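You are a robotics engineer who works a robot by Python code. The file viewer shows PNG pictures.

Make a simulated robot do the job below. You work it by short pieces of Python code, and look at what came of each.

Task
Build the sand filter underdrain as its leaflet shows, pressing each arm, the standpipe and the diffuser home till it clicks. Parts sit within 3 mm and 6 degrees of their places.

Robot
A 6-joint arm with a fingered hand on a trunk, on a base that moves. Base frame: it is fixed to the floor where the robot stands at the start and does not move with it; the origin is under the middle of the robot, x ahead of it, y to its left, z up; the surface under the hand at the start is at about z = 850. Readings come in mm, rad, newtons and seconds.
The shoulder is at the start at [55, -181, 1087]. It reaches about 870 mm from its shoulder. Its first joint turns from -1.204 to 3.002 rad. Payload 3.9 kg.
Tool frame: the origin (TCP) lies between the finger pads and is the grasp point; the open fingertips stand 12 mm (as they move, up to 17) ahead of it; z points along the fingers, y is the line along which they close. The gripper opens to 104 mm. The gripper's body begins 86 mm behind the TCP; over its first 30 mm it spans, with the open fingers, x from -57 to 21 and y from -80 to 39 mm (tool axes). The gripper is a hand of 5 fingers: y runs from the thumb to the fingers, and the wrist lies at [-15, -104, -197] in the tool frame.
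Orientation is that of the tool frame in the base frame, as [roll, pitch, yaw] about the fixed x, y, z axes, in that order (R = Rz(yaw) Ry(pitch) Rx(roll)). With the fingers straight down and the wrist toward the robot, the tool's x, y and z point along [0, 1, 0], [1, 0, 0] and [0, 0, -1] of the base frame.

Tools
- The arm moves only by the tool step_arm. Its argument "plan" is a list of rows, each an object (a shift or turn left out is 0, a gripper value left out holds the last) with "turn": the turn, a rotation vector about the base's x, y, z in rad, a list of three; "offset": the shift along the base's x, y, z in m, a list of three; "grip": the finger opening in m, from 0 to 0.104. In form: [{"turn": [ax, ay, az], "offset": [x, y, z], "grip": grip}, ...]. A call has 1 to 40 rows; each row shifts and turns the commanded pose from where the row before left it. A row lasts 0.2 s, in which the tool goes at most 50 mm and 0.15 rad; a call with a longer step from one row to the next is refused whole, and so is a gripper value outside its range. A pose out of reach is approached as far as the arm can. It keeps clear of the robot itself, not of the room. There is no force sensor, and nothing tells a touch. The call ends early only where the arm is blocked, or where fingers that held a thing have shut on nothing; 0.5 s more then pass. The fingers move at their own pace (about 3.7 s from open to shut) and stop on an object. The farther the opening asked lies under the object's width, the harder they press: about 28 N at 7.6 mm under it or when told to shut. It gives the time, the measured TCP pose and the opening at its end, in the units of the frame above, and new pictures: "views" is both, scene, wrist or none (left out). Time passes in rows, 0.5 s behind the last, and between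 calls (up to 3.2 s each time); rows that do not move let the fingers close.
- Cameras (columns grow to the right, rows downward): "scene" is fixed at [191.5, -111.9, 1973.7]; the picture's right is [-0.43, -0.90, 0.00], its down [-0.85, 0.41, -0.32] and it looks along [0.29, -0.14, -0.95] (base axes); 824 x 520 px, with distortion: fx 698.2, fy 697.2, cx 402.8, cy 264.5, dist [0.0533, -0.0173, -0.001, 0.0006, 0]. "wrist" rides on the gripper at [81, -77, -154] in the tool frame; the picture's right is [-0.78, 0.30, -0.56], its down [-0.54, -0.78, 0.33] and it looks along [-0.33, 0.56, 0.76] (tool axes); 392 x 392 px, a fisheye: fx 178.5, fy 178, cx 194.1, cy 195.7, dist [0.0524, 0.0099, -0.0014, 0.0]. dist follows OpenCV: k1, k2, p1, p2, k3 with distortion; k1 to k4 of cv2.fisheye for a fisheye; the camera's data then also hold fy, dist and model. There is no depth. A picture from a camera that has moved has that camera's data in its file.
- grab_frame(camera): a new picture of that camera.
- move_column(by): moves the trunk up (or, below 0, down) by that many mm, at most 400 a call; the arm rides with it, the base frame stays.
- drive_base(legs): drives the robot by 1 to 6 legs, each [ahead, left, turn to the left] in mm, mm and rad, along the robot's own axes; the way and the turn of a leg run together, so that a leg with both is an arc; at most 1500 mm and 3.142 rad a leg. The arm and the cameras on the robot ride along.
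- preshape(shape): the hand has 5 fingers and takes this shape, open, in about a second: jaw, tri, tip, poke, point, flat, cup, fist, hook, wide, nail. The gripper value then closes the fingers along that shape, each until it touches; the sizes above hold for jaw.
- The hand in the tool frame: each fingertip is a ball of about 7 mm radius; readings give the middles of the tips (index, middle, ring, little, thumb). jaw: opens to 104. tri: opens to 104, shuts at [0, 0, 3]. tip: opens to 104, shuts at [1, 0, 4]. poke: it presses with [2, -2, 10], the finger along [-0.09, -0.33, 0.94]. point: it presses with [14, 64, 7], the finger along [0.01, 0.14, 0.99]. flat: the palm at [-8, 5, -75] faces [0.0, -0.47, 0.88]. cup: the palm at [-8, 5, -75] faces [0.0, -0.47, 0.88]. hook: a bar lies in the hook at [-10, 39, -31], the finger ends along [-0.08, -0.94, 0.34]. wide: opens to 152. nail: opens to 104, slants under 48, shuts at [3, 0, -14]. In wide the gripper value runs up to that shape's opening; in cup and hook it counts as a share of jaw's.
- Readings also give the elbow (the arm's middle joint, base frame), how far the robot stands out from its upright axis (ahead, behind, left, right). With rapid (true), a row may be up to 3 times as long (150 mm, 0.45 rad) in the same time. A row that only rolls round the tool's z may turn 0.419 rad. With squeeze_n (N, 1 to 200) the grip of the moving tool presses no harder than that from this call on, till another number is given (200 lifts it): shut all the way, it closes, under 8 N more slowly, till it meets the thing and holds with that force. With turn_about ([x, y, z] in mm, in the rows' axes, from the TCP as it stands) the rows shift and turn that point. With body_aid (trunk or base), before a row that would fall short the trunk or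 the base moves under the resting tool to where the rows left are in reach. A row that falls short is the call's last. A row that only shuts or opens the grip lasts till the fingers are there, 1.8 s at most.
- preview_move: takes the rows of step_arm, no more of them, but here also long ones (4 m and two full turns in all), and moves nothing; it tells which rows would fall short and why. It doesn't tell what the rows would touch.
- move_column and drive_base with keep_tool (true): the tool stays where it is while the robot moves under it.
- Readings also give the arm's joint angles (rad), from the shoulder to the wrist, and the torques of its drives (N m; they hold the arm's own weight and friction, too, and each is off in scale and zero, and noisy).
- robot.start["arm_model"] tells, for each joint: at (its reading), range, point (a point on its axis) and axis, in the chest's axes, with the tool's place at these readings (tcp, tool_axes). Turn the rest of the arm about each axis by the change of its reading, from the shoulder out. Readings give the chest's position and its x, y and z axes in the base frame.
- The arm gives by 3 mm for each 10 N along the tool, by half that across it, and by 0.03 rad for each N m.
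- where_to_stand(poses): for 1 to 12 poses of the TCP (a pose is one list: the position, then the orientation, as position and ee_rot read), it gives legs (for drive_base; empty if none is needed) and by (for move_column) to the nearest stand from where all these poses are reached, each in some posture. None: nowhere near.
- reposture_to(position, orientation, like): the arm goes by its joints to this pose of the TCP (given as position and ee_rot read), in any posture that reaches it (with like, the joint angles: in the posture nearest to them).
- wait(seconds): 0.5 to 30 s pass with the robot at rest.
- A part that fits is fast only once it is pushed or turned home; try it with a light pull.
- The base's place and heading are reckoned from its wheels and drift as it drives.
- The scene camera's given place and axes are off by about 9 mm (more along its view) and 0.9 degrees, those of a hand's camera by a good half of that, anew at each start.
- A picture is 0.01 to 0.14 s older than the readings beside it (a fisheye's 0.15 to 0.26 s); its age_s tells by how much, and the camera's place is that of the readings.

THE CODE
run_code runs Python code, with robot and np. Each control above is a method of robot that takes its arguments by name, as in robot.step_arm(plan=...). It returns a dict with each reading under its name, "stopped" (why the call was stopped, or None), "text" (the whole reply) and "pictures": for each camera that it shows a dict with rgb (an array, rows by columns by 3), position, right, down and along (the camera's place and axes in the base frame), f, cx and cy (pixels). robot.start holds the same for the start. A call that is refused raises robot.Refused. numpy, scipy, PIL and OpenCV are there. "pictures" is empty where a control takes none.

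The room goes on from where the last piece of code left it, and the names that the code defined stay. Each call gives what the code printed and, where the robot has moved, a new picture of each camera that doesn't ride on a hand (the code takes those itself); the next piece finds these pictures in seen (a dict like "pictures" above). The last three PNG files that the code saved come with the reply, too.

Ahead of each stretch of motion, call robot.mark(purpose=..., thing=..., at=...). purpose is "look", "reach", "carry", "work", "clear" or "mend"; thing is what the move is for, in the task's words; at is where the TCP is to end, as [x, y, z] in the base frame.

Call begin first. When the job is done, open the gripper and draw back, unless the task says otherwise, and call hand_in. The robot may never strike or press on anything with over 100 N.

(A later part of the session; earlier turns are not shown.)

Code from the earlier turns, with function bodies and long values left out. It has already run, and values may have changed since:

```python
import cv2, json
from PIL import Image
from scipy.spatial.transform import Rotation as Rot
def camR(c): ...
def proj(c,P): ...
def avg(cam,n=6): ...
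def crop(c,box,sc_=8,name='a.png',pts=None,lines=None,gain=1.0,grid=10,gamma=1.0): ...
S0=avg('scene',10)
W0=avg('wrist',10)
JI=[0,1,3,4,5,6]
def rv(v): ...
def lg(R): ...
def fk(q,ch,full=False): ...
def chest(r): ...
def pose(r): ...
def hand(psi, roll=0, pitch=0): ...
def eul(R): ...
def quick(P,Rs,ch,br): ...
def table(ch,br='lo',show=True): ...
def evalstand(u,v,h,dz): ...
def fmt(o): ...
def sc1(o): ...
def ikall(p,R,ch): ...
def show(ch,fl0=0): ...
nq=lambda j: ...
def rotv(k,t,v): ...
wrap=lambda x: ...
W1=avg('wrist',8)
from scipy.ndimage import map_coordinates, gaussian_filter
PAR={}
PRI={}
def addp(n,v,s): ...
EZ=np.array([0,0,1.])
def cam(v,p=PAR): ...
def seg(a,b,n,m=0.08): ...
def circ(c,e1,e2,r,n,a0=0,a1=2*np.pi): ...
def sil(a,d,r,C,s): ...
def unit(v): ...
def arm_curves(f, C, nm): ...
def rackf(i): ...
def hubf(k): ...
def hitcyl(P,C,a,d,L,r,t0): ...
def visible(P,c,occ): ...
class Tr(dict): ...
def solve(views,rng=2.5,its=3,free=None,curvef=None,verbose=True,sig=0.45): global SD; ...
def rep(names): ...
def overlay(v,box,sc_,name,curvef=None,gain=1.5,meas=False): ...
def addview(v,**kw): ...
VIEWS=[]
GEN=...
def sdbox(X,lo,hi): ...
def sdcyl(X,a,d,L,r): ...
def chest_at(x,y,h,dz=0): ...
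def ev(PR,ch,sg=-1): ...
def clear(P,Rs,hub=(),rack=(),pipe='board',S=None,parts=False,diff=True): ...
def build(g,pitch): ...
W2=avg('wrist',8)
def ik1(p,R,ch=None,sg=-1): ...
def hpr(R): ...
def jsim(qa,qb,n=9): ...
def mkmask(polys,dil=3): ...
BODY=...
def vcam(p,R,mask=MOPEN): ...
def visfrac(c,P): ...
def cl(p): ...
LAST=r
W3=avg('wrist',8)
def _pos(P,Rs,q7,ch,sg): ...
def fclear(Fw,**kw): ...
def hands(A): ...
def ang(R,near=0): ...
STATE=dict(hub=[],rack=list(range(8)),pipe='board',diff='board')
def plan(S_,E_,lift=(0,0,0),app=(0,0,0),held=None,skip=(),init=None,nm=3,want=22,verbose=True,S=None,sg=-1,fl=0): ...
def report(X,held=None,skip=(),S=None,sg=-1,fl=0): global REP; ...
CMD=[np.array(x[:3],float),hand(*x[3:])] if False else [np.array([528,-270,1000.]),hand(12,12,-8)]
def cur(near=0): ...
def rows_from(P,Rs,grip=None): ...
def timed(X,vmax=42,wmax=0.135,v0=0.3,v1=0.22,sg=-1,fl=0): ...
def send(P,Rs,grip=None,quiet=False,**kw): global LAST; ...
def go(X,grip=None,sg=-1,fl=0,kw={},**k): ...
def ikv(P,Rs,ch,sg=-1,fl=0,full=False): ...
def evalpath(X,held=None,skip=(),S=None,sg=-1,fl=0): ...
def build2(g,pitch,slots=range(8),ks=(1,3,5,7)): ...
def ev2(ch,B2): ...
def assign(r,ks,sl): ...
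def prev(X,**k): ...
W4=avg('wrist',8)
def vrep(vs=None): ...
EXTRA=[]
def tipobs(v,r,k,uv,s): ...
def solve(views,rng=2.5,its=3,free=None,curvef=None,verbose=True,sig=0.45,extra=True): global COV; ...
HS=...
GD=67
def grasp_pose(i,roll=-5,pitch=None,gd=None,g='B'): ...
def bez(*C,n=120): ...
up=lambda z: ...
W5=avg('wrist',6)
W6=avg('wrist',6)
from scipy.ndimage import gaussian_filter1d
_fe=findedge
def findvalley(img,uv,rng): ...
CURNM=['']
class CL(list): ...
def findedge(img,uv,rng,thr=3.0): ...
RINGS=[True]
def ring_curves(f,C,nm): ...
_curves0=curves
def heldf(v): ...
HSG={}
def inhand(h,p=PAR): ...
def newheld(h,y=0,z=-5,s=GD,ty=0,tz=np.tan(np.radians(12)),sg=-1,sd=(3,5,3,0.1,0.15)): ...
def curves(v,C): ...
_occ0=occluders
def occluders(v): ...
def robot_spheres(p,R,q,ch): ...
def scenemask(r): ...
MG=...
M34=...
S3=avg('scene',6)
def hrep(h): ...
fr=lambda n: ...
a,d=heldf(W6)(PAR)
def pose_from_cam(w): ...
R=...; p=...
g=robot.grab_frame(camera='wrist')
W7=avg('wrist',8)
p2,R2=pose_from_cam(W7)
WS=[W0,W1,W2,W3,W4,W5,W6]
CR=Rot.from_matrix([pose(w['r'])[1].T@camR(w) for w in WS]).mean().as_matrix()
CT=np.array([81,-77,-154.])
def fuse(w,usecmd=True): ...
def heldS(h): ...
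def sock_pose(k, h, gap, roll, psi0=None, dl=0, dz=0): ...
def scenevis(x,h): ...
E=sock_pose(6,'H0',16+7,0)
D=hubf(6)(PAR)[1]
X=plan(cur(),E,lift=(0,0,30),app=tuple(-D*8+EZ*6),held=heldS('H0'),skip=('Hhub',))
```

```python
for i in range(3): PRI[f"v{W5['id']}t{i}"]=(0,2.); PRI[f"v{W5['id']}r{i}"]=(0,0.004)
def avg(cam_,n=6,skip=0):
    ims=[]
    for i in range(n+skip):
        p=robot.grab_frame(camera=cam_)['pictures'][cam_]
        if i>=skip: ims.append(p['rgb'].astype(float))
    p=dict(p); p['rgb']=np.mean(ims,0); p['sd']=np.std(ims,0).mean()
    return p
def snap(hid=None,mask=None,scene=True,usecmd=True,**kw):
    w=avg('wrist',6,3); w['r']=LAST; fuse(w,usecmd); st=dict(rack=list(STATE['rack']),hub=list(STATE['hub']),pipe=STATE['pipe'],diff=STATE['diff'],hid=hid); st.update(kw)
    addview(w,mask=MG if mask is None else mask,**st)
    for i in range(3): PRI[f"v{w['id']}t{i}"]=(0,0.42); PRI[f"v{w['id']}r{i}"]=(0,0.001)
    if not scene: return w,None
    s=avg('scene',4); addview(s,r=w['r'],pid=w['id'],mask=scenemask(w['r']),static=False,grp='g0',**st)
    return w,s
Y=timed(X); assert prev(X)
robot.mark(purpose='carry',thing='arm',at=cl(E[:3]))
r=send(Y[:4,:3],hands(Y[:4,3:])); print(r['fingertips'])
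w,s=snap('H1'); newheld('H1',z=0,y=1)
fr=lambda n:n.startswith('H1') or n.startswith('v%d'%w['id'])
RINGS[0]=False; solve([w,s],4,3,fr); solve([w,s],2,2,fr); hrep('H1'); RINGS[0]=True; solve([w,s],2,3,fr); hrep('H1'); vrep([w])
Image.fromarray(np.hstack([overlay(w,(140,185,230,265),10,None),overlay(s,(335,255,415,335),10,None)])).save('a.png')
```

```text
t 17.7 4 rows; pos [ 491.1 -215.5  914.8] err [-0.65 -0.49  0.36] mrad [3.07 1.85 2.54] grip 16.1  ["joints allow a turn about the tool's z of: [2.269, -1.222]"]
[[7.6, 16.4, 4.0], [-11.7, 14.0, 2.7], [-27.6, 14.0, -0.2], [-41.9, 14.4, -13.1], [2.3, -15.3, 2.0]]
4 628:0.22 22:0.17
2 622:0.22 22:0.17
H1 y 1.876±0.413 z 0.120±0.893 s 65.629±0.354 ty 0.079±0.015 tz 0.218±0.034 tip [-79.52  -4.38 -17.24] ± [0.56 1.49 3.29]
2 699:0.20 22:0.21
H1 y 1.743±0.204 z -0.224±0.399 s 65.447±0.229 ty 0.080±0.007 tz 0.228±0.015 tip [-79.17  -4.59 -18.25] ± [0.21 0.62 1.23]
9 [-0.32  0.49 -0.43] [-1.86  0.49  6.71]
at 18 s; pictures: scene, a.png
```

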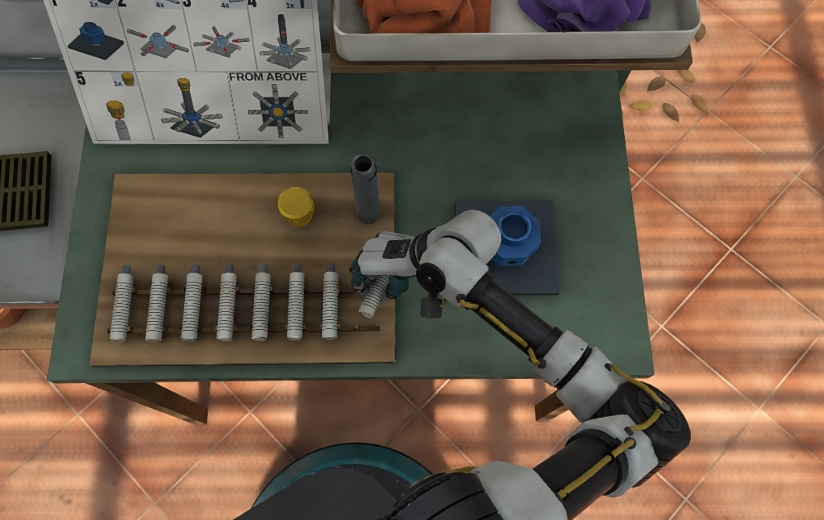

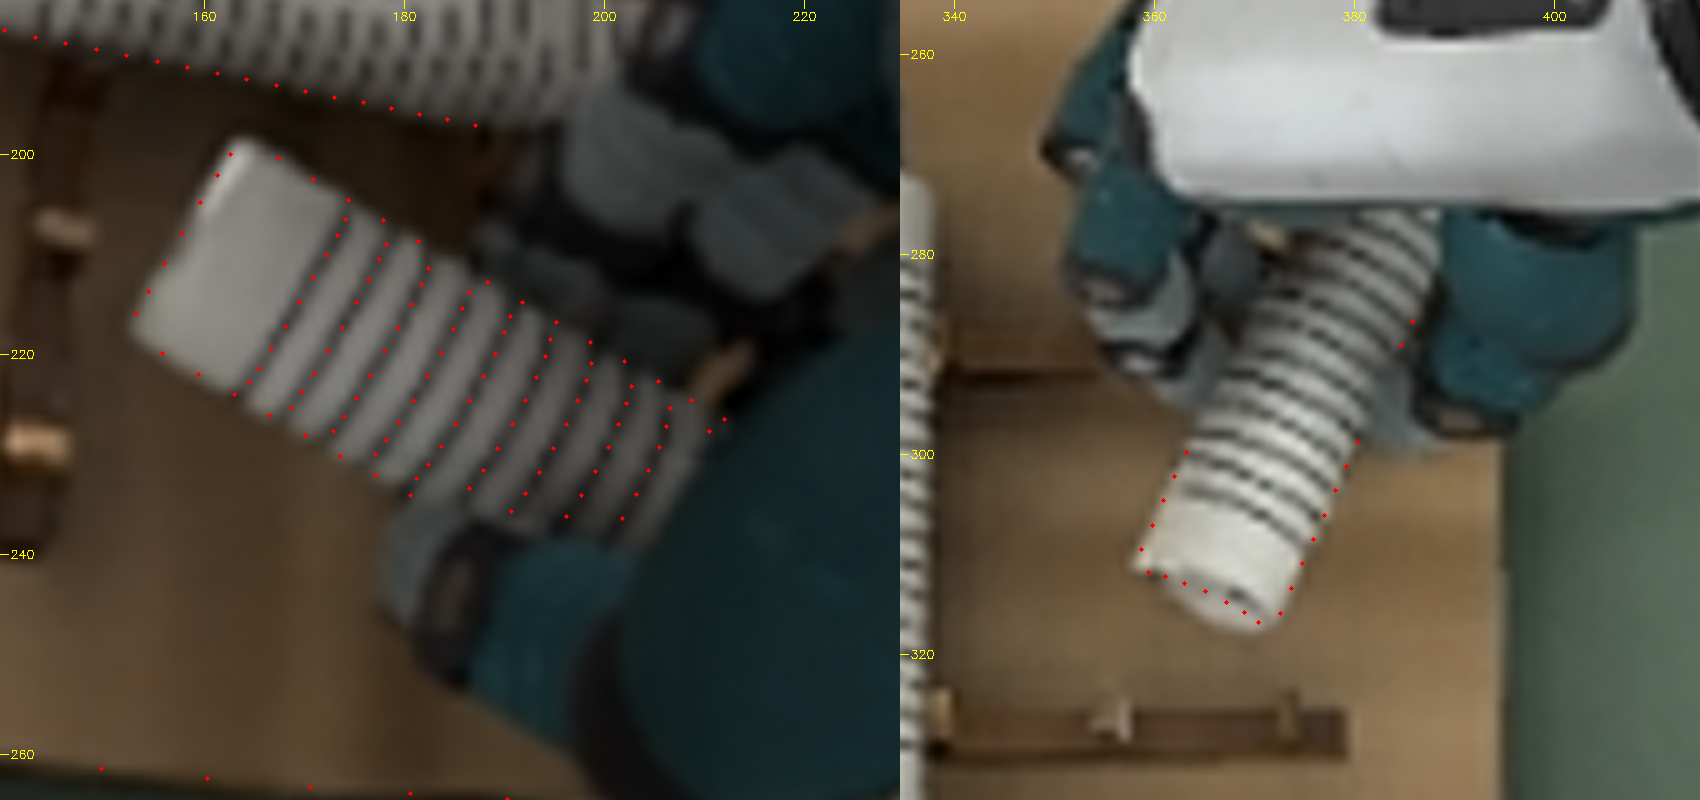

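```python
def dropview(*vs):
    for v in vs: v['w']=0; v['dropped']=True
def live(): return [v for v in VIEWS if not v.get('dropped')]
def scenemask(r):
    c=cam(S0); X,rad=robot_spheres(*pose(r),np.array(r['joint angles']),chest(r)); m=np.zeros((520,824),np.uint8)
    for j,(x,r_) in enumerate(zip(X,rad)):
        if j<len(HS) and HS[j,2]>-16: continue
        uv=proj(c,x)[0]; cv2.circle(m,(int(uv[0]*8),int(uv[1]*8)),int(8*(c['f']*r_/((x-c['position'])@c['along'])+1)),1,-1,8,3)
    return m>0
def held_curves(f,C):
    out=[o for o in arm_curves(f,C,'held') if o[0]!='heldside']; out=[(n,g,0.3 if n=='heldbk' else w) for n,g,w in out]
    for s_ in(-1,1):
        def side(p,s=s_): a,d=f(p); o=sil(a,d,p['aR'],C,s); return seg(a+o,a-d*p['aL']+o,60,0.03)
        out.append(('heldside',side,1.3))
    return out+ring_curves(f,C,'held')
def curves(v,C):
    out=[(n,g,0.25 if n=='armbk' else w) for n,g,w in _curves0(v,C)] if v.get('static',True) else []
    if v.get('static',True):
        for i in v.get('rack',range(8)): out+=ring_curves(rackf(i),C,'arm')
        for k in v.get('hubfit',[]): out+=[o for o in arm_curves(hubf(k),C,'harm') if o[0] in('harmside',)]
    if v.get('hid'): out+=held_curves(heldf(v),C)
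    return CL(out)
wo,so=w,s; dropview(wo,so)
w,s=snap('H1'); print(w['raw'][1]-wo['raw'][1],cv2.phaseCorrelate(wo['rgb'][40:160,100:260,1],w['rgb'][40:160,100:260,1]))
fr=lambda n:n.startswith('H1') or n.startswith('v%d'%w['id'])
solve([w,s],2.5,2,fr); solve([w,s],2,2,fr); hrep('H1'); vrep([w])
solve([w],2,3,fr); hrep('H1')
for v in (W3,W4):
    for i in range(3): PRI[f"v{v['id']}t{i}"]=(0,0.7); PRI[f"v{v['id']}r{i}"]=(0,0.0025)
solve(live(),2,3); hrep('H1'); rep('wt0 wt1 wt2 hx hy pa ha ba oz hz0 hz1 az aL aR rg0 rgp rgR wbiasA'); vrep(live()[-7:])
overlay(w,(0,0,392,392),3,'a.png');
```

```text
[0. 0. 0.] ((-0.0012995787813849802, -0.00874511235735298), 0.9990922365938616)
2.5 736:0.30 76:0.23
2 728:0.21 75:0.21
H1 y 1.613±0.167 z -0.387±0.343 s 65.378±0.198 ty 0.082±0.006 tz 0.227±0.013 tip [-79.1   -4.91 -18.37] ± [0.19 0.51 1.09]
11 [-0.22  0.47 -0.46] [-1.88  0.43  6.45]
2 729:0.21
H1 y 1.464±0.273 z -0.729±0.514 s 64.902±0.350 ty 0.068±0.008 tz 0.200±0.017 tip [-79.16  -3.92 -16.56] ± [0.2  0.63 1.22]
2 1053:0.12 814:0.21 1029:0.21 978:0.17 815:0.18 602:0.16 515:0.16 549:0.16 48:0.18 727:0.18 75:0.22
H1 y 1.403±0.621 z 0.263±1.196 s 64.820±0.655 ty 0.081±0.007 tz 0.223±0.014 tip [-78.64  -4.95 -17.29] ± [0.64 0.85 1.61]
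wt0 2.71±0.72; wt1 -1.21±0.61; wt2 -2.32±1.00; hx 484.97±0.86; hy -453.55±0.59; pa -24.56±0.21; ha -24.78±0.34; ba -24.65±0.13; oz 907.07±1.27; hz0 888.14±1.29; hz1 927.43±1.25; az 878.80±1.13; aL 108.08±0.34; aR 11.94±0.06; rg0 15.34±0.34; rgp 4.95±0.02; rgR 11.94±0.27; wbiasA -0.24±0.04
4 [-0.1   0.07 -0.46] [ 1.71 -0.42 -4.6 ]
5 [ 0.22  0.02 -0.04] [-0.67 -0.88 -3.5 ]
6 [-0.21  0.17  2.53] [ 1.8  -1.15 -3.52]
7 [ 0.56 -0.14 -0.03] [ 0.75 -0.22 -3.89]
11 [-0.28  0.31  0.01] [-0.77 -0.07  3.75]
at 18 s; pictures: a.png
```

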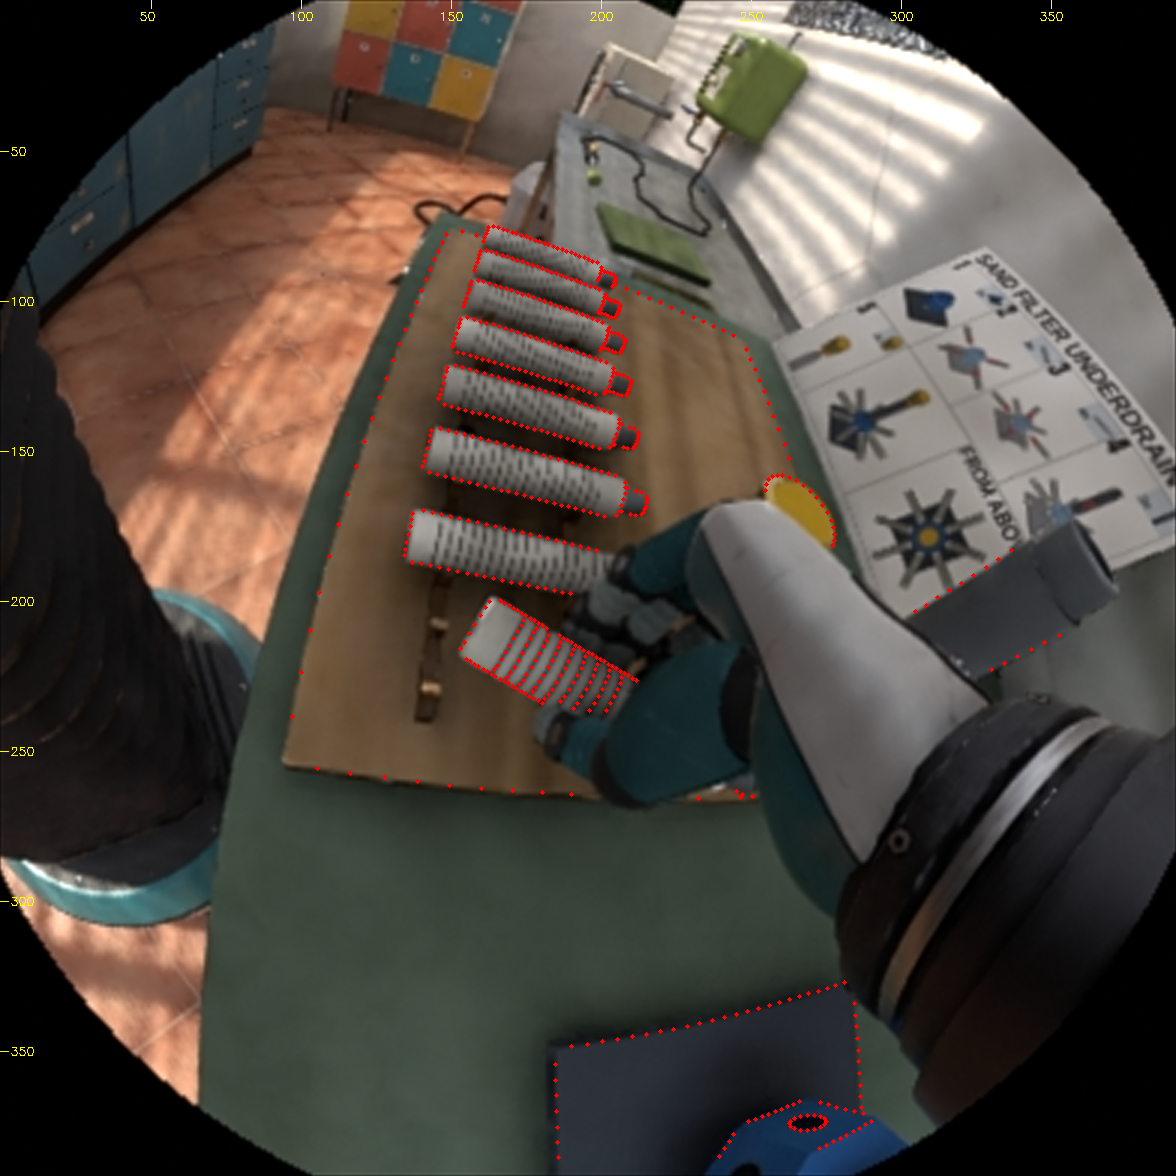

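```python
for i in range(3):
    PRI[f"v{w['id']}t{i}"]=(0,1.5); PRI[f"v{w['id']}r{i}"]=(0,[0.002,0.002,0.012][i]); addp(f"v{s['id']}t{i}",0,0.45); addp(f"v{s['id']}r{i}",0,[0.001,0.001,0.002][i])
s['pid']=s['id']
solve(live(),2,3); hrep('H1'); rep('wt0 wt1 wt2 hx hy pa ha ba oz hz0 hz1 az aL aR rg0 rgp rgR wbiasA'); vrep(live()[-7:])
def go(X,grip=None,sg=-1,fl=0,kw={},hold=1,**k):
    Y=timed(X,sg=sg,fl=fl,**k); Y=np.vstack([Y]+[Y[-1:]]*hold); return send(Y[:,:3],hands(Y[:,3:]),grip,**kw)
EXTRA.append(lambda p:np.array([(p['ha']-p['pa'])/0.02,(p['oz']-(p['hz0']+p['hz1'])/2)/0.4]))
solve(live(),2,1)
E=sock_pose(6,'H1',16+7,0); D=hubf(6)(PAR)[1]
X=plan(cur(),E,app=tuple(-D*8+EZ*3),held=heldS('H1'),skip=('Hhub',)); assert prev(X)
r=go(X); print(r['fingertips'],r['joint torques'])
w2,s2=snap('H2'); newheld('H2',z=0,y=1.5,ty=0.075,s=65)
fr=lambda n:n.startswith('H2') or n.startswith('v%d'%w2['id'])
solve([w2,s2],3,2,fr); solve([w2,s2],2,2,fr); hrep('H2'); vrep([w2])
overlay(w2,(0,0,392,392),3,'a.png'); overlay(s2,(380,170,560,310),7,'b.png');
```

```text
2 1053:0.12 813:0.21 1026:0.21 978:0.17 815:0.18 605:0.15 516:0.16 549:0.16 49:0.19 726:0.16 76:0.25
H1 y 1.410±0.637 z -0.118±1.260 s 65.196±0.690 ty 0.074±0.007 tz 0.211±0.014 tip [-79.24  -4.49 -16.84] ± [0.65 0.85 1.62]
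wt0 3.03±0.75; wt1 -1.13±0.62; wt2 -2.77±1.03; hx 485.97±0.89; hy -453.57±0.60; pa -24.35±0.22; ha -24.73±0.35; ba -24.44±0.14; oz 908.06±1.29; hz0 889.26±1.32; hz1 928.20±1.28; az 879.10±1.15; aL 108.27±0.35; aR 11.95±0.06; rg0 15.53±0.35; rgp 4.96±0.02; rgR 11.96±0.27; wbiasA -0.24±0.04
4 [-0.17  0.23 -0.34] [ 1.21  0.19 -0.9 ]
5 [-0.07  0.11  0.03] [-1.62 -0.7  -0.1 ]
6 [-0.43  0.22  2.52] [ 0.97 -1.02  0.03]
7 [ 0.33  0.02 -0.16] [ 0.38  0.18 -1.27]
11 [-0.13 -0.15  0.24] [-1.8  -0.2  10.57]
2 1053:0.12 813:0.21 1026:0.21 978:0.17 815:0.18 604:0.15 516:0.16 549:0.16 49:0.19 726:0.15 76:0.25
path: qual 0.28 (at 0.11) jump 0.02 len 129 zmax 914 {'hub': 38, 'table': 35, 'Htable': 36, 'Hr1': 44}
t 20.9 13 rows; pos [ 538.8 -331.4  908.4] err [-0.96  0.39  0.22] mrad [ 0.21 -2.78  4.32] grip 16.0  ["joints allow a turn about the tool's z of: [1.571, -2.443]"]
[[7.0, 16.4, 3.9], [-11.7, 14.0, 2.7], [-27.6, 14.0, -0.2], [-41.9, 14.4, -13.1], [0.8, -15.4, 1.9]] [4.15, 10.0, -0.27, 4.95, -1.11, 0.75, -0.07]
3 546:0.16 35:0.15
2 546:0.15 34:0.18
H2 y 1.217±0.265 z 0.179±0.513 s 65.527±0.339 ty 0.064±0.008 tz 0.210±0.016 tip [-79.63  -3.92 -16.52] ± [0.2  0.6  1.17]
13 [-0.03  0.85  1.32] [ 2.1  -0.38  0.37]
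at 21 s; pictures: scene, a.png, b.png
```

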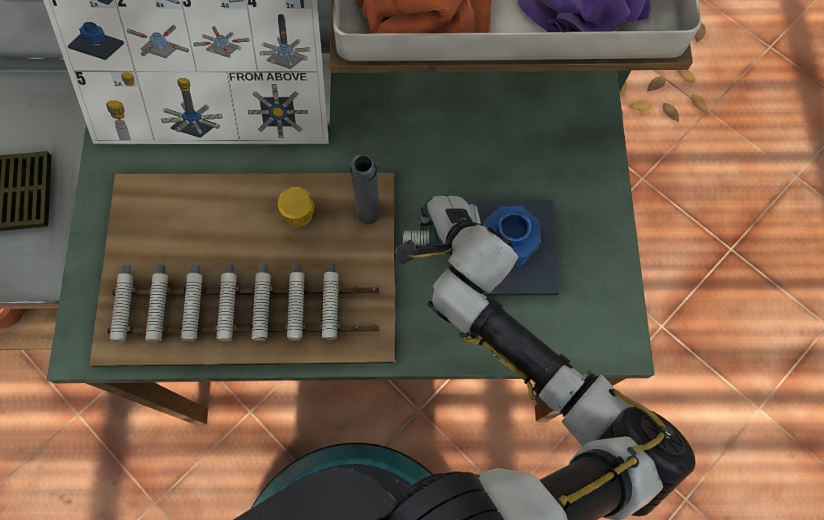

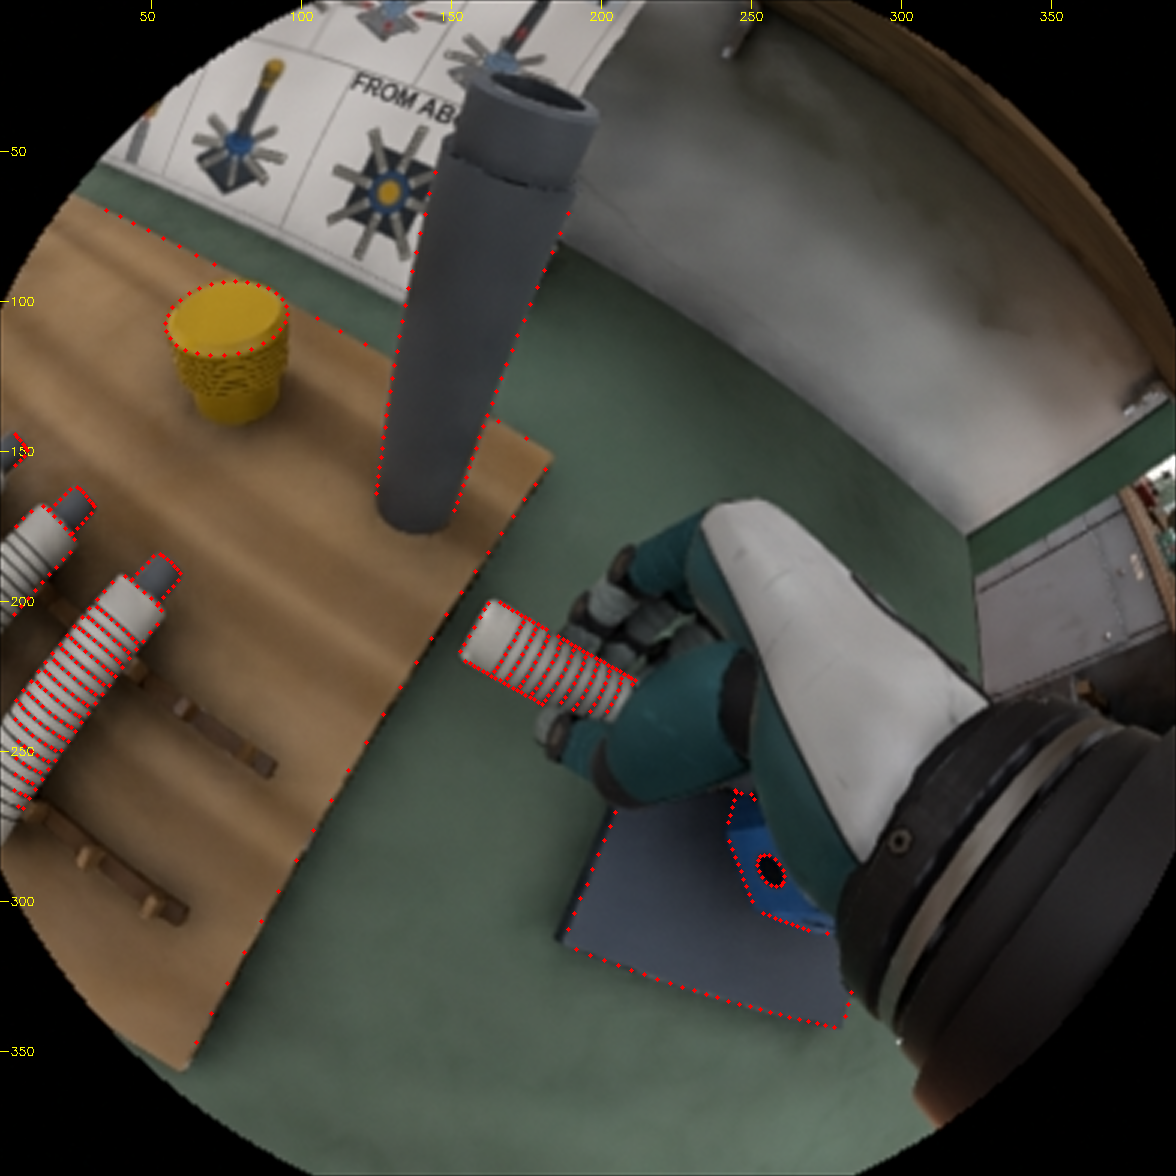

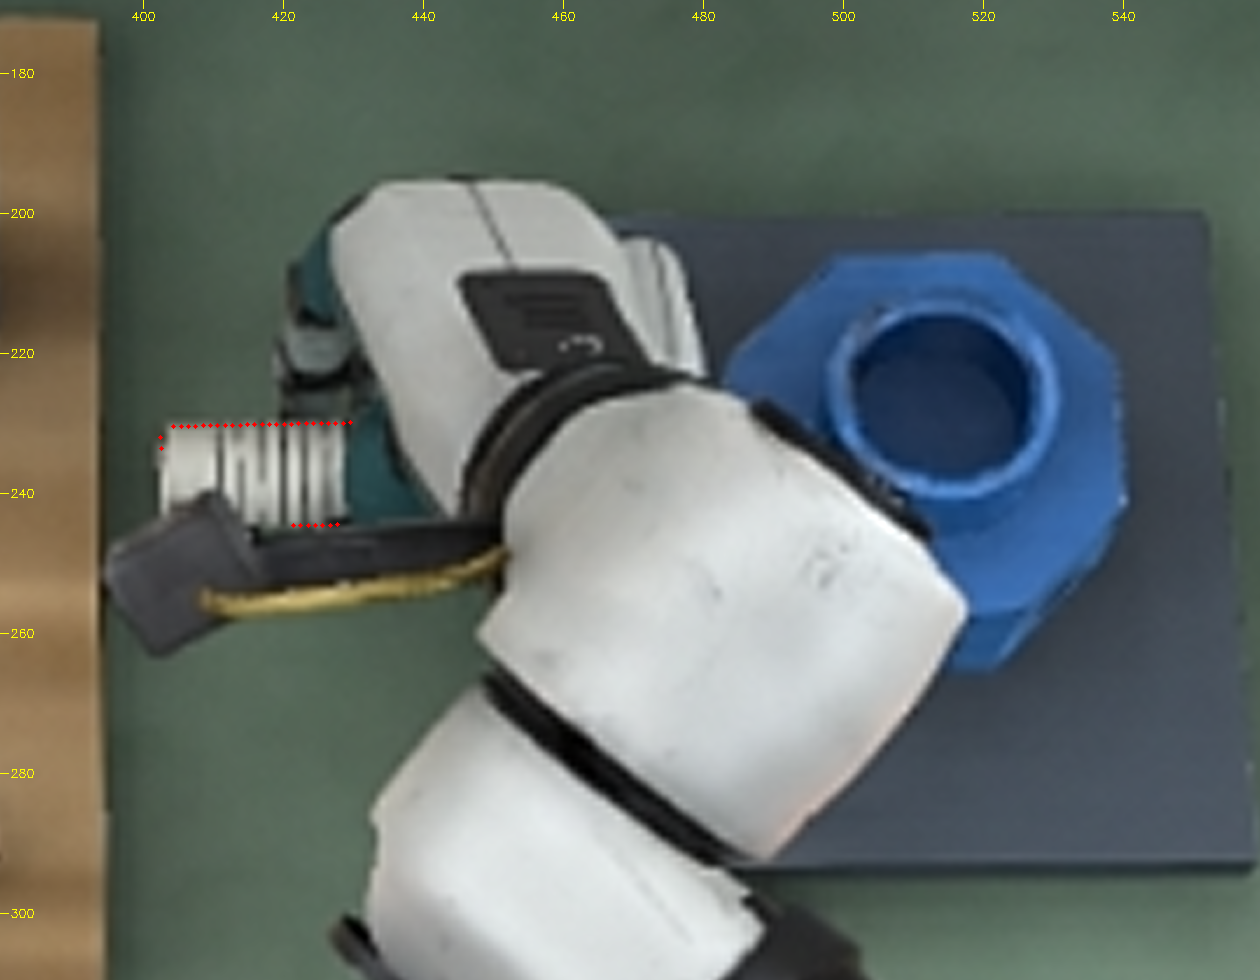

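```python
def offs(v,k,verbose=True):
    def f(p):
        a,d=heldf(v)(p); A,D=hubf(k)(p); L=np.cross(EZ,D); t=a+d*16-A
        return np.array([(A-a)@D,t@L,t[2],np.degrees(d@L),np.degrees(d[2])])
    tp=Tr(PAR); o=f(tp); ix,Cv=COV; ns=[n for n in tp.used if n in ix]; J=[]
    for n in ns: p2=dict(PAR); p2[n]+=1e-4; J.append((f(p2)-o)/1e-4)
    J=np.array(J).T; ii=[ix[n] for n in ns]
    if verbose: print('gap, tip left, tip up, yaw, pitch',o,'±',np.sqrt(np.diag(J@Cv[np.ix_(ii,ii)]@J.T)))
    return o
solve(live(),2,3); hrep('H1'); hrep('H2'); rep(GEN); vrep(live()[-9:]); offs(w2,6)
Image.fromarray(np.hstack([crop(w2,(225,255,290,320),12,None,gain=1.8,gamma=0.8),crop(w2,(150,190,215,255),12,None,gain=1.3)])).save('a.png')
```

```text
2 1053:0.12 815:0.21 1029:0.22 978:0.17 813:0.18 564:0.18 515:0.16 547:0.15 49:0.18 725:0.16 75:0.26 546:0.11 33:0.15
H1 y 1.216±0.478 z 0.263±1.210 s 65.185±0.553 ty 0.075±0.007 tz 0.209±0.014 tip [-79.26  -4.75 -16.28] ± [0.51 0.7  1.55]
H2 y 0.969±0.506 z 0.490±1.235 s 65.445±0.588 ty 0.064±0.008 tz 0.205±0.015 tip [-79.63  -4.12 -15.82] ± [0.51 0.75 1.57]
st0 0.94±1.85; st1 -1.26±2.07; st2 -6.84±1.54; sr0 -0.0030±0.0018; sr1 0.0046±0.0017; sr2 -0.0052±0.0021; wt0 2.73±0.59; wt1 -1.39±0.54; wt2 -3.51±0.94; wr0 0.0001±0.0013; wr1 -0.0058±0.0010; wr2 -0.0035±0.0016; sbias 0.02±0.08; wbias 0.08±0.06; hx 485.17±0.60; hy -453.81±0.45; pa -24.65±0.17; ha -24.65±0.18; ps 84.72±0.21; pz 861.75±1.24; ap 45.03±0.12; hz1 927.91±1.20; hz0 889.09±1.21; oz 908.14±1.18; or 7.08±0.18; cz 952.06±1.22; cri 20.34±0.20; bx 641.77±0.67; by -46.01±0.57; ba -24.55±0.12; bu 169.40±0.31; bv 244.43±0.41; bz 857.66±1.18; az 878.66±1.11; aL 108.52±0.31; aR 11.97±0.05; sL 16.29±0.18; sR 6.97±0.07; px 640.39±0.58; py -265.29±0.49; pz1 1048.80±1.13; pR 19.73±0.09; pri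 12.63±0.19; dx 688.86±0.89; dy -156.27±0.66; dz1 911.18±1.28; dR 28.85±0.27
4 [ 0.01 -0.25 -0.85] [ 0.92  0.12 -0.91]
5 [ 0.03  0.25 -0.18] [-1.83 -0.62 -0.29]
6 [-0.42  0.31  2.27] [ 0.87 -1.11 -0.28]
7 [ 0.37  0.05 -0.41] [ 0.27  0.12 -1.33]
11 [ 0.16 -0.23 -0.41] [-1.45 -0.73 10.68]
13 [0.01 0.28 0.64] [ 0.89 -0.23  0.06]
gap, tip left, tip up, yaw, pitch [23.31  0.35 -0.53  1.05 -0.42] ± [0.4  0.61 1.19 0.43 0.85]
at 21 s; pictures: a.png
```

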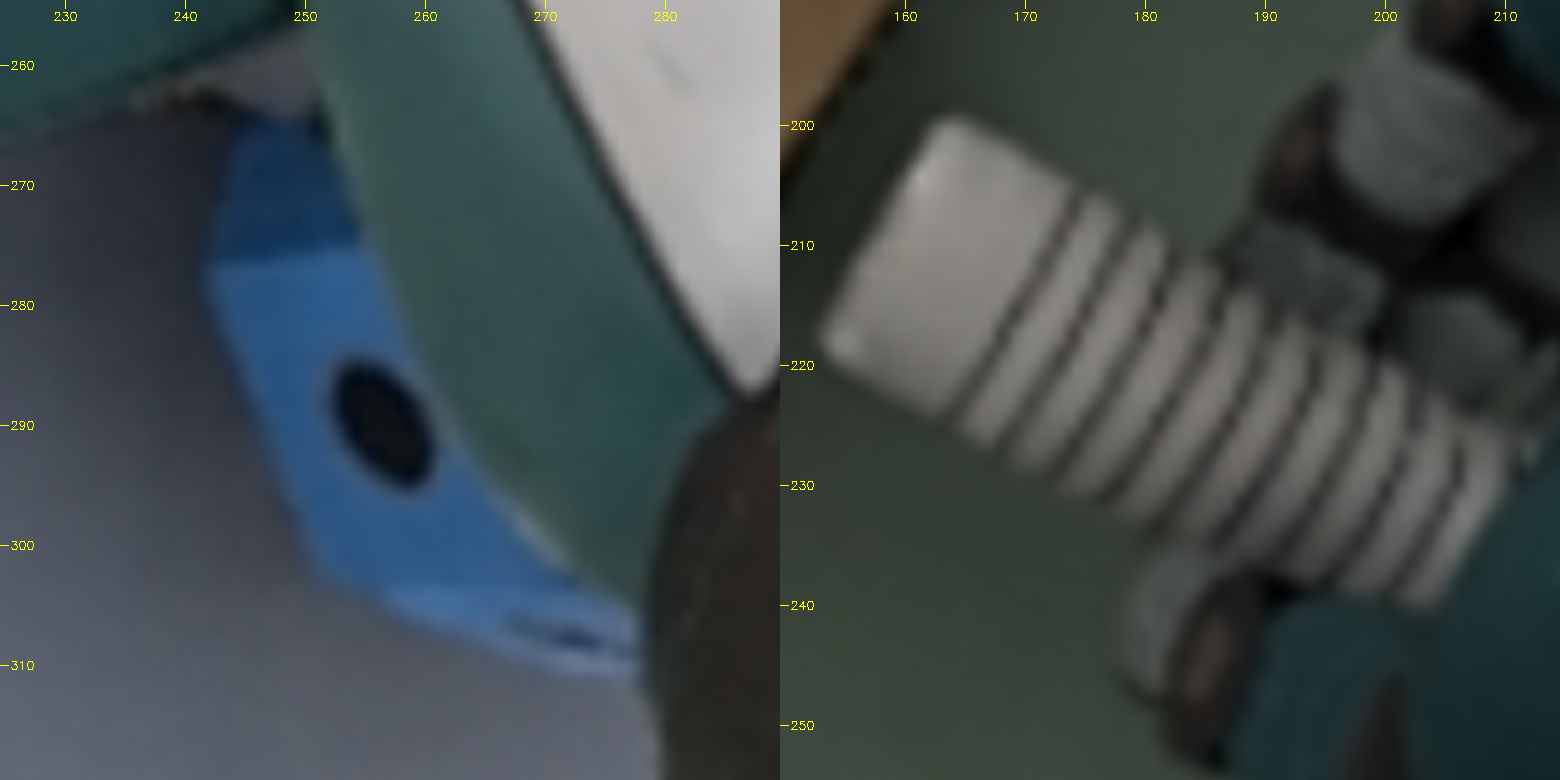

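```python
def force(r,r0):
    p,R,ax,pt=fk(np.array(r['joint angles']),chest(r),True); J=np.c_[np.cross(ax,p-pt)/1000,ax]; dt=(np.array(r['joint torques'])-r0['joint torques'])[JI]
    s=np.array([1,1,0.7,0.2,0.15,0.1]); A=np.vstack([J/s[:,None],np.c_[np.zeros((3,3)),np.eye(3)/0.3]])
    return np.linalg.lstsq(A,np.r_[dt/s,0,0,0],rcond=None)[0][:3]
def axial(k,dist,step,dl=0,dz=0,hold=1,grip=None,**kw):
    D=hubf(k)(PAR)[1]; n=int(np.ceil(abs(dist)/step)); t=np.r_[np.arange(1,n+1)/n,[1]*hold]
    P=CMD[0]+np.outer(t,D*dist)+np.cross(EZ,D)*dl+EZ*dz; r=send(P,[CMD[1]]*len(P),grip,quiet=True,**kw); B=np.array([D,np.cross(EZ,D),EZ])
    print('t %.1f'%r['time_s'],'err (in,left,up)',B@(pose(r)[0]-CMD[0]),'mrad',B@lg(pose(r)[1]@CMD[1].T)*1000,'F',B@force(r,RFREE),'grip',r['grip_width']); return r
NH=[2]
def remeasure(k,like,usecmd=False,scene=False):
    NH[0]+=1; h='H%d_'%NH[0]; best=None
    w,s=snap(h,scene=scene,usecmd=usecmd); vs=[w,s] if scene else [w]; fr=lambda n:n.startswith(h) or n.startswith('v%dt'%w['id']) or n.startswith('v%dr'%w['id'])
    newheld(h,*[PAR[like+n] for n in('y','z','s','ty','tz')],sg=HSG[like],sd=(2,2,3,0.06,0.06))
    # axial slip from the arm's outer end
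    a,d=heldf(w)(PAR); c=cam(w); ww=unit((c['position']-a)-d*((c['position']-a)@d)); ss=np.arange(-25,25,0.25); uv=proj(c,a-np.outer(PAR['aL']+ss,d)+ww*11)
    prof=map_coordinates(w['rgb'][...,2],[uv[:,1],uv[:,0]],order=1); g=-gaussian_filter1d(prof,7,order=1); sl=ss[g.argmax()]
    if abs(sl)>1.5: PAR[h+'s']-=sl; PRI[h+'s']=(PAR[h+'s'],3)
    RINGS[0]=False; solve(vs,4,3,fr,verbose=False,extra=False); RINGS[0]=True; solve(vs,2,3,fr,verbose=False,extra=False); hrep(h)
    if k is not None: w['o']=offs(w,k)
    return w,h,s
RFREE=LAST
robot.mark(purpose='work',thing='arm',at=cl(sock_pose(6,'H2',0,0)[:3]))
r=axial(6,13,4.5,dl=-0.2,dz=0.3)
w3,h3,_=remeasure(6,'H2')
```

```text
t 21.9 err (in,left,up) [ 0.21 -0.52 -0.08] mrad [2.44 1.35 4.32] F [ 1.61 -0.22  0.97] grip 16.0
H3_ y 0.963±0.273 z 0.427±0.509 s 65.549±0.350 ty 0.061±0.008 tz 0.210±0.017 tip [-79.66  -3.9  -16.32] ± [0.2  0.67 1.27]
gap, tip left, tip up, yaw, pitch [13.27  0.34  0.17  1.25 -0.28] ± [0.29 0.68 1.28 0.47 0.95]
at 22 s; pictures: scene
```

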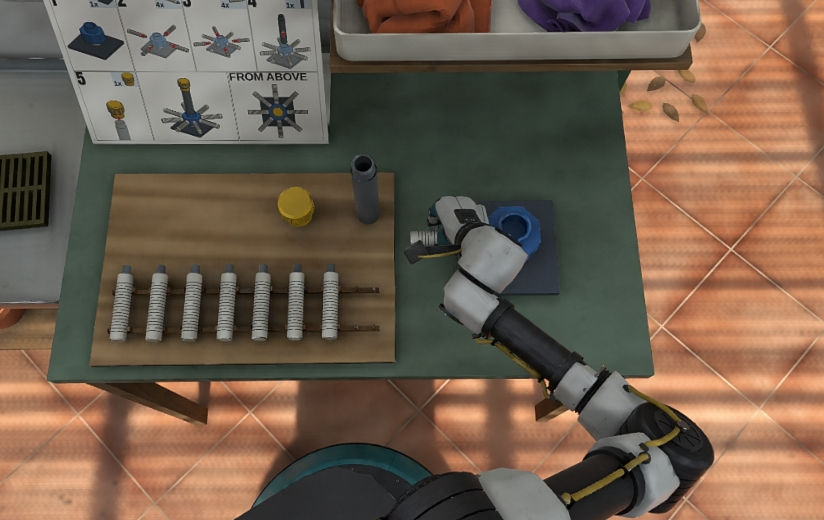

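```python
vrep([w3]); print(w3['raw'],CMD[0],w3['sd'],w3['age_s'])
w4,h4,s4=remeasure(6,'H2',scene=True); vrep([w4]); print(w4['raw'])
solve([w4],2,1,lambda n:n.startswith(h4))
Image.fromarray(np.hstack([overlay(w3,(130,180,300,360),5,None),overlay(w4,(130,180,300,360),5,None)])).save('a.png'); overlay(s4,(390,200,470,270),8,'b.png');
```

```text
15 [1.17 2.32 0.98] [ 2.88 -0.89  1.1 ]
(array([ 533.6, -343.5,  908.4]), array([ 532.56, -342.95,  908.16])) [ 534.16 -343.52  908.48] 2.091899698545934 0.23
H4_ y 0.808±0.267 z 0.269±0.505 s 65.406±0.348 ty 0.059±0.008 tz 0.205±0.017 tip [-79.62  -3.87 -16.04] ± [0.2  0.66 1.25]
gap, tip left, tip up, yaw, pitch [13.36  0.27 -0.1   1.38 -0.58] ± [0.29 0.66 1.25 0.46 0.94]
16 [1.07 2.34 0.97] [ 2.92 -0.92  1.03]
(array([ 533.6, -343.5,  908.4]), array([ 532.56, -342.95,  908.16]))
2 422:0.18
at 22 s; pictures: a.png, b.png
```

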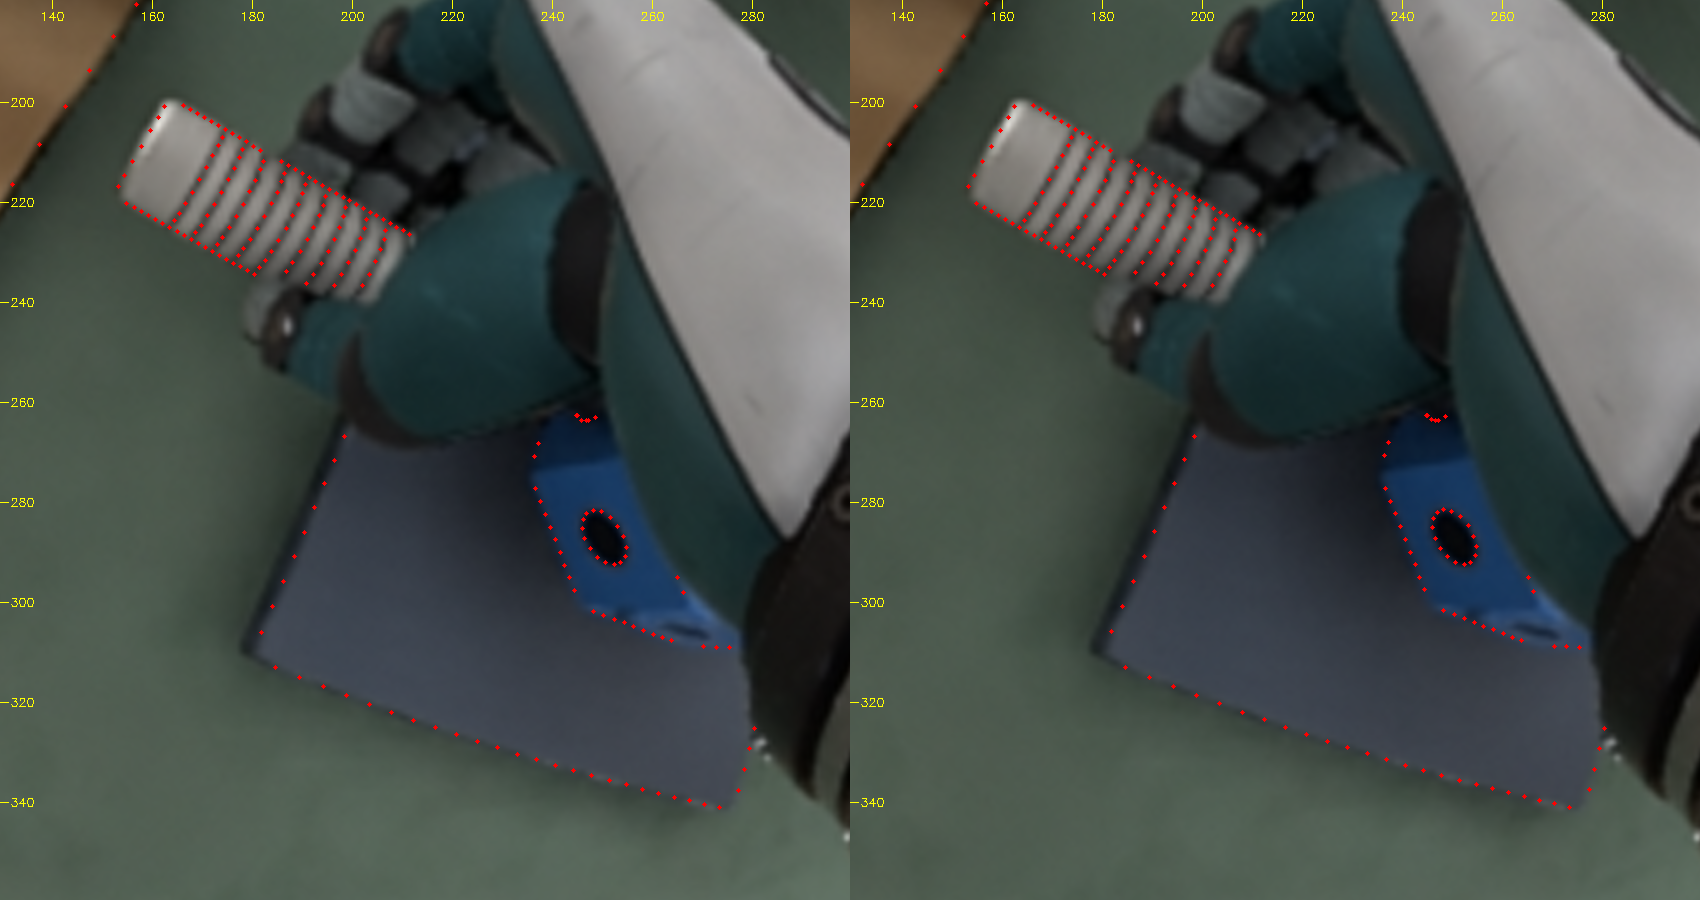

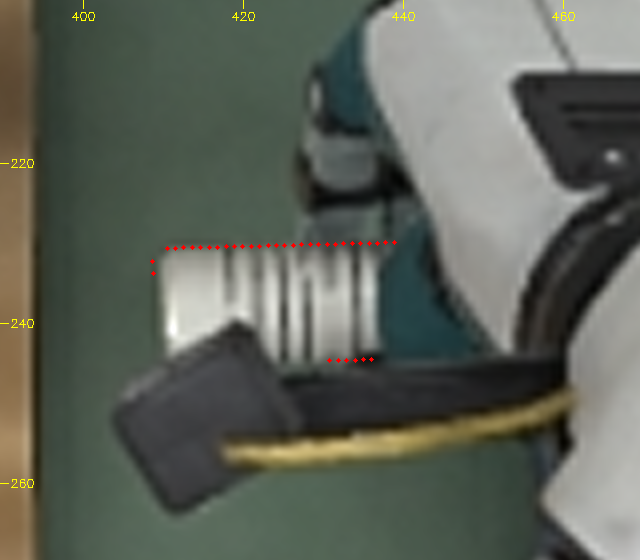

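```python
dropview(w3,w4,s4)
r=axial(6,15,3); print(r['fingertips'],r['joint torques'])
```

```text
t 23.1 err (in,left,up) [-6.46  0.99  0.62] mrad [4.06 5.5  7.9 ] F [ 9.85 -1.04  1.07] grip 15.5
[[7.0, 16.4, 3.9], [-9.6, 14.0, 2.6], [-26.6, 14.6, -0.7], [-41.0, 14.9, -12.1], [0.8, -15.4, 1.9]] [0.67, 12.7, -0.29, 1.06, -1.65, -0.81, -0.29]
at 23 s; pictures: scene
```

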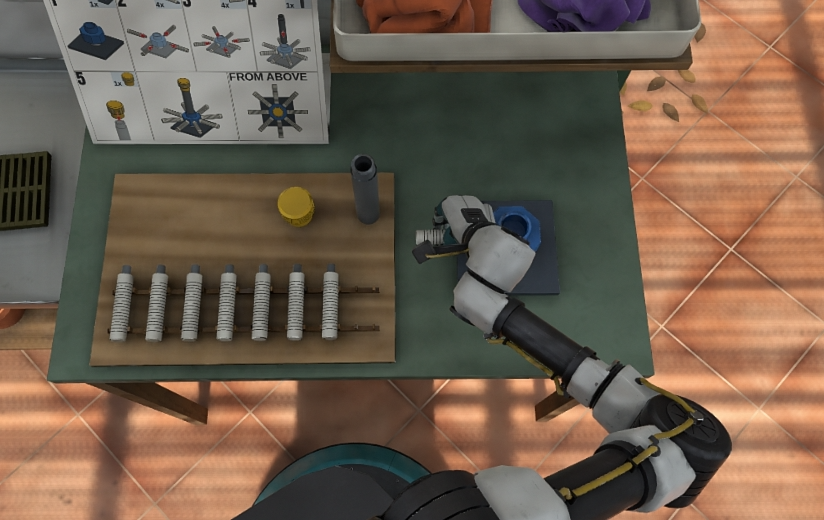

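```python
w4,h4,s4=remeasure(6,'H2',scene=True); vrep([w4]); print(w4['raw'])
Image.fromarray(np.hstack([overlay(w4,(130,180,300,360),4,None),overlay(s4,(390,195,480,285),8,None)])).save('a.png')
```

```text
H5_ y 1.396±0.260 z 0.567±0.484 s 65.035±0.323 ty 0.072±0.009 tz 0.220±0.017 tip [-78.95  -4.28 -16.78] ± [0.2  0.71 1.26]
gap, tip left, tip up, yaw, pitch [1.89 0.6  0.79 0.7  0.13] ± [0.26 0.71 1.27 0.48 0.93]
18 [-0.27  0.59  0.47] [ 0.88  0.47 -0.32]
(array([ 531.5, -351.7,  909.1]), array([ 529.03, -353.09,  908.61]))
at 23 s; pictures: a.png
```

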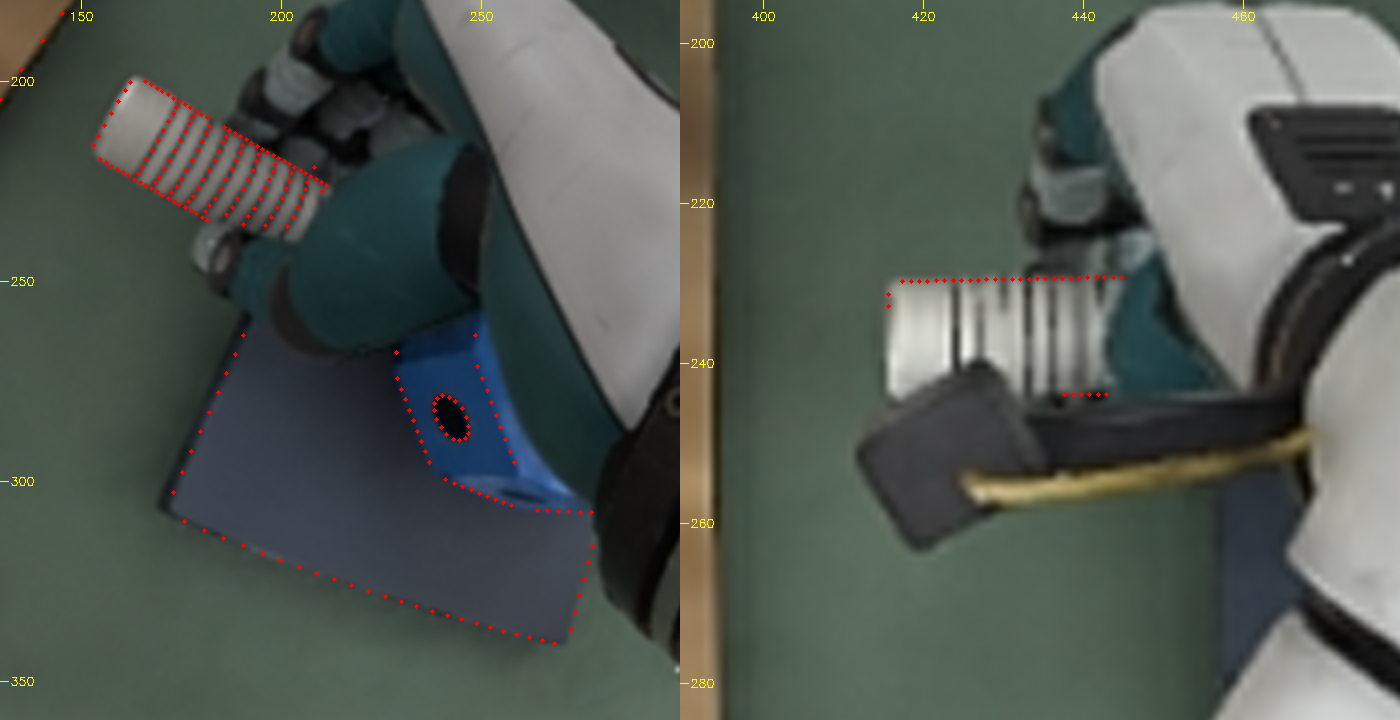

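```python
r=axial(6,8,2.7); print(r['fingertips'],r['joint torques'])
```

```text
t 24.2 err (in,left,up) [-7.33 -1.35 -1.28] mrad [-2.61 12.99  8.19] F [19.18  0.02  5.86] grip 15.8
[[5.7, 17.3, 4.1], [-11.2, 15.2, 3.7], [-27.6, 13.4, 0.3], [-41.3, 14.8, -12.2], [3.9, -13.3, 1.6]] [1.74, 14.58, -0.41, -2.19, -2.39, -2.2, -0.36]
at 24 s; pictures: scene
```

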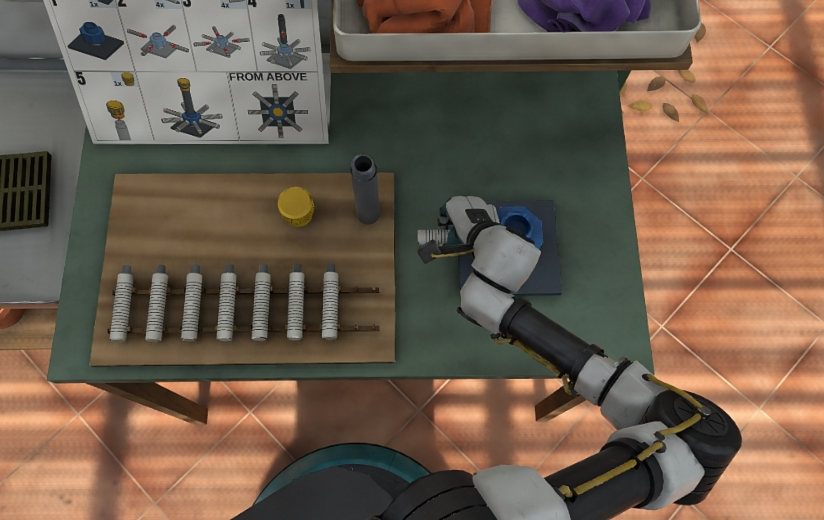

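```python
w5,h5,s5=remeasure(6,h4,scene=True); vrep([w5]); print(w5['raw'])
Image.fromarray(np.hstack([overlay(w5,(130,180,300,360),4,None),overlay(s5,(390,195,480,285),8,None)])).save('a.png')
```

```text
H6_ y 1.994±0.247 z 0.320±0.449 s 62.771±0.292 ty 0.087±0.009 tz 0.230±0.017 tip [-76.49  -4.65 -17.3 ] ± [0.21 0.7  1.24]
gap, tip left, tip up, yaw, pitch [-0.81 -0.27 -0.88 -0.08  0.1 ] ± [0.24 0.7  1.26 0.47 0.91]
20 [1.18 1.08 0.02] [ 3.26 -1.78 -0.97]
(array([ 526.4, -357.2,  907.2]), array([ 526.24, -357.86,  908.02]))
at 24 s; pictures: a.png
```

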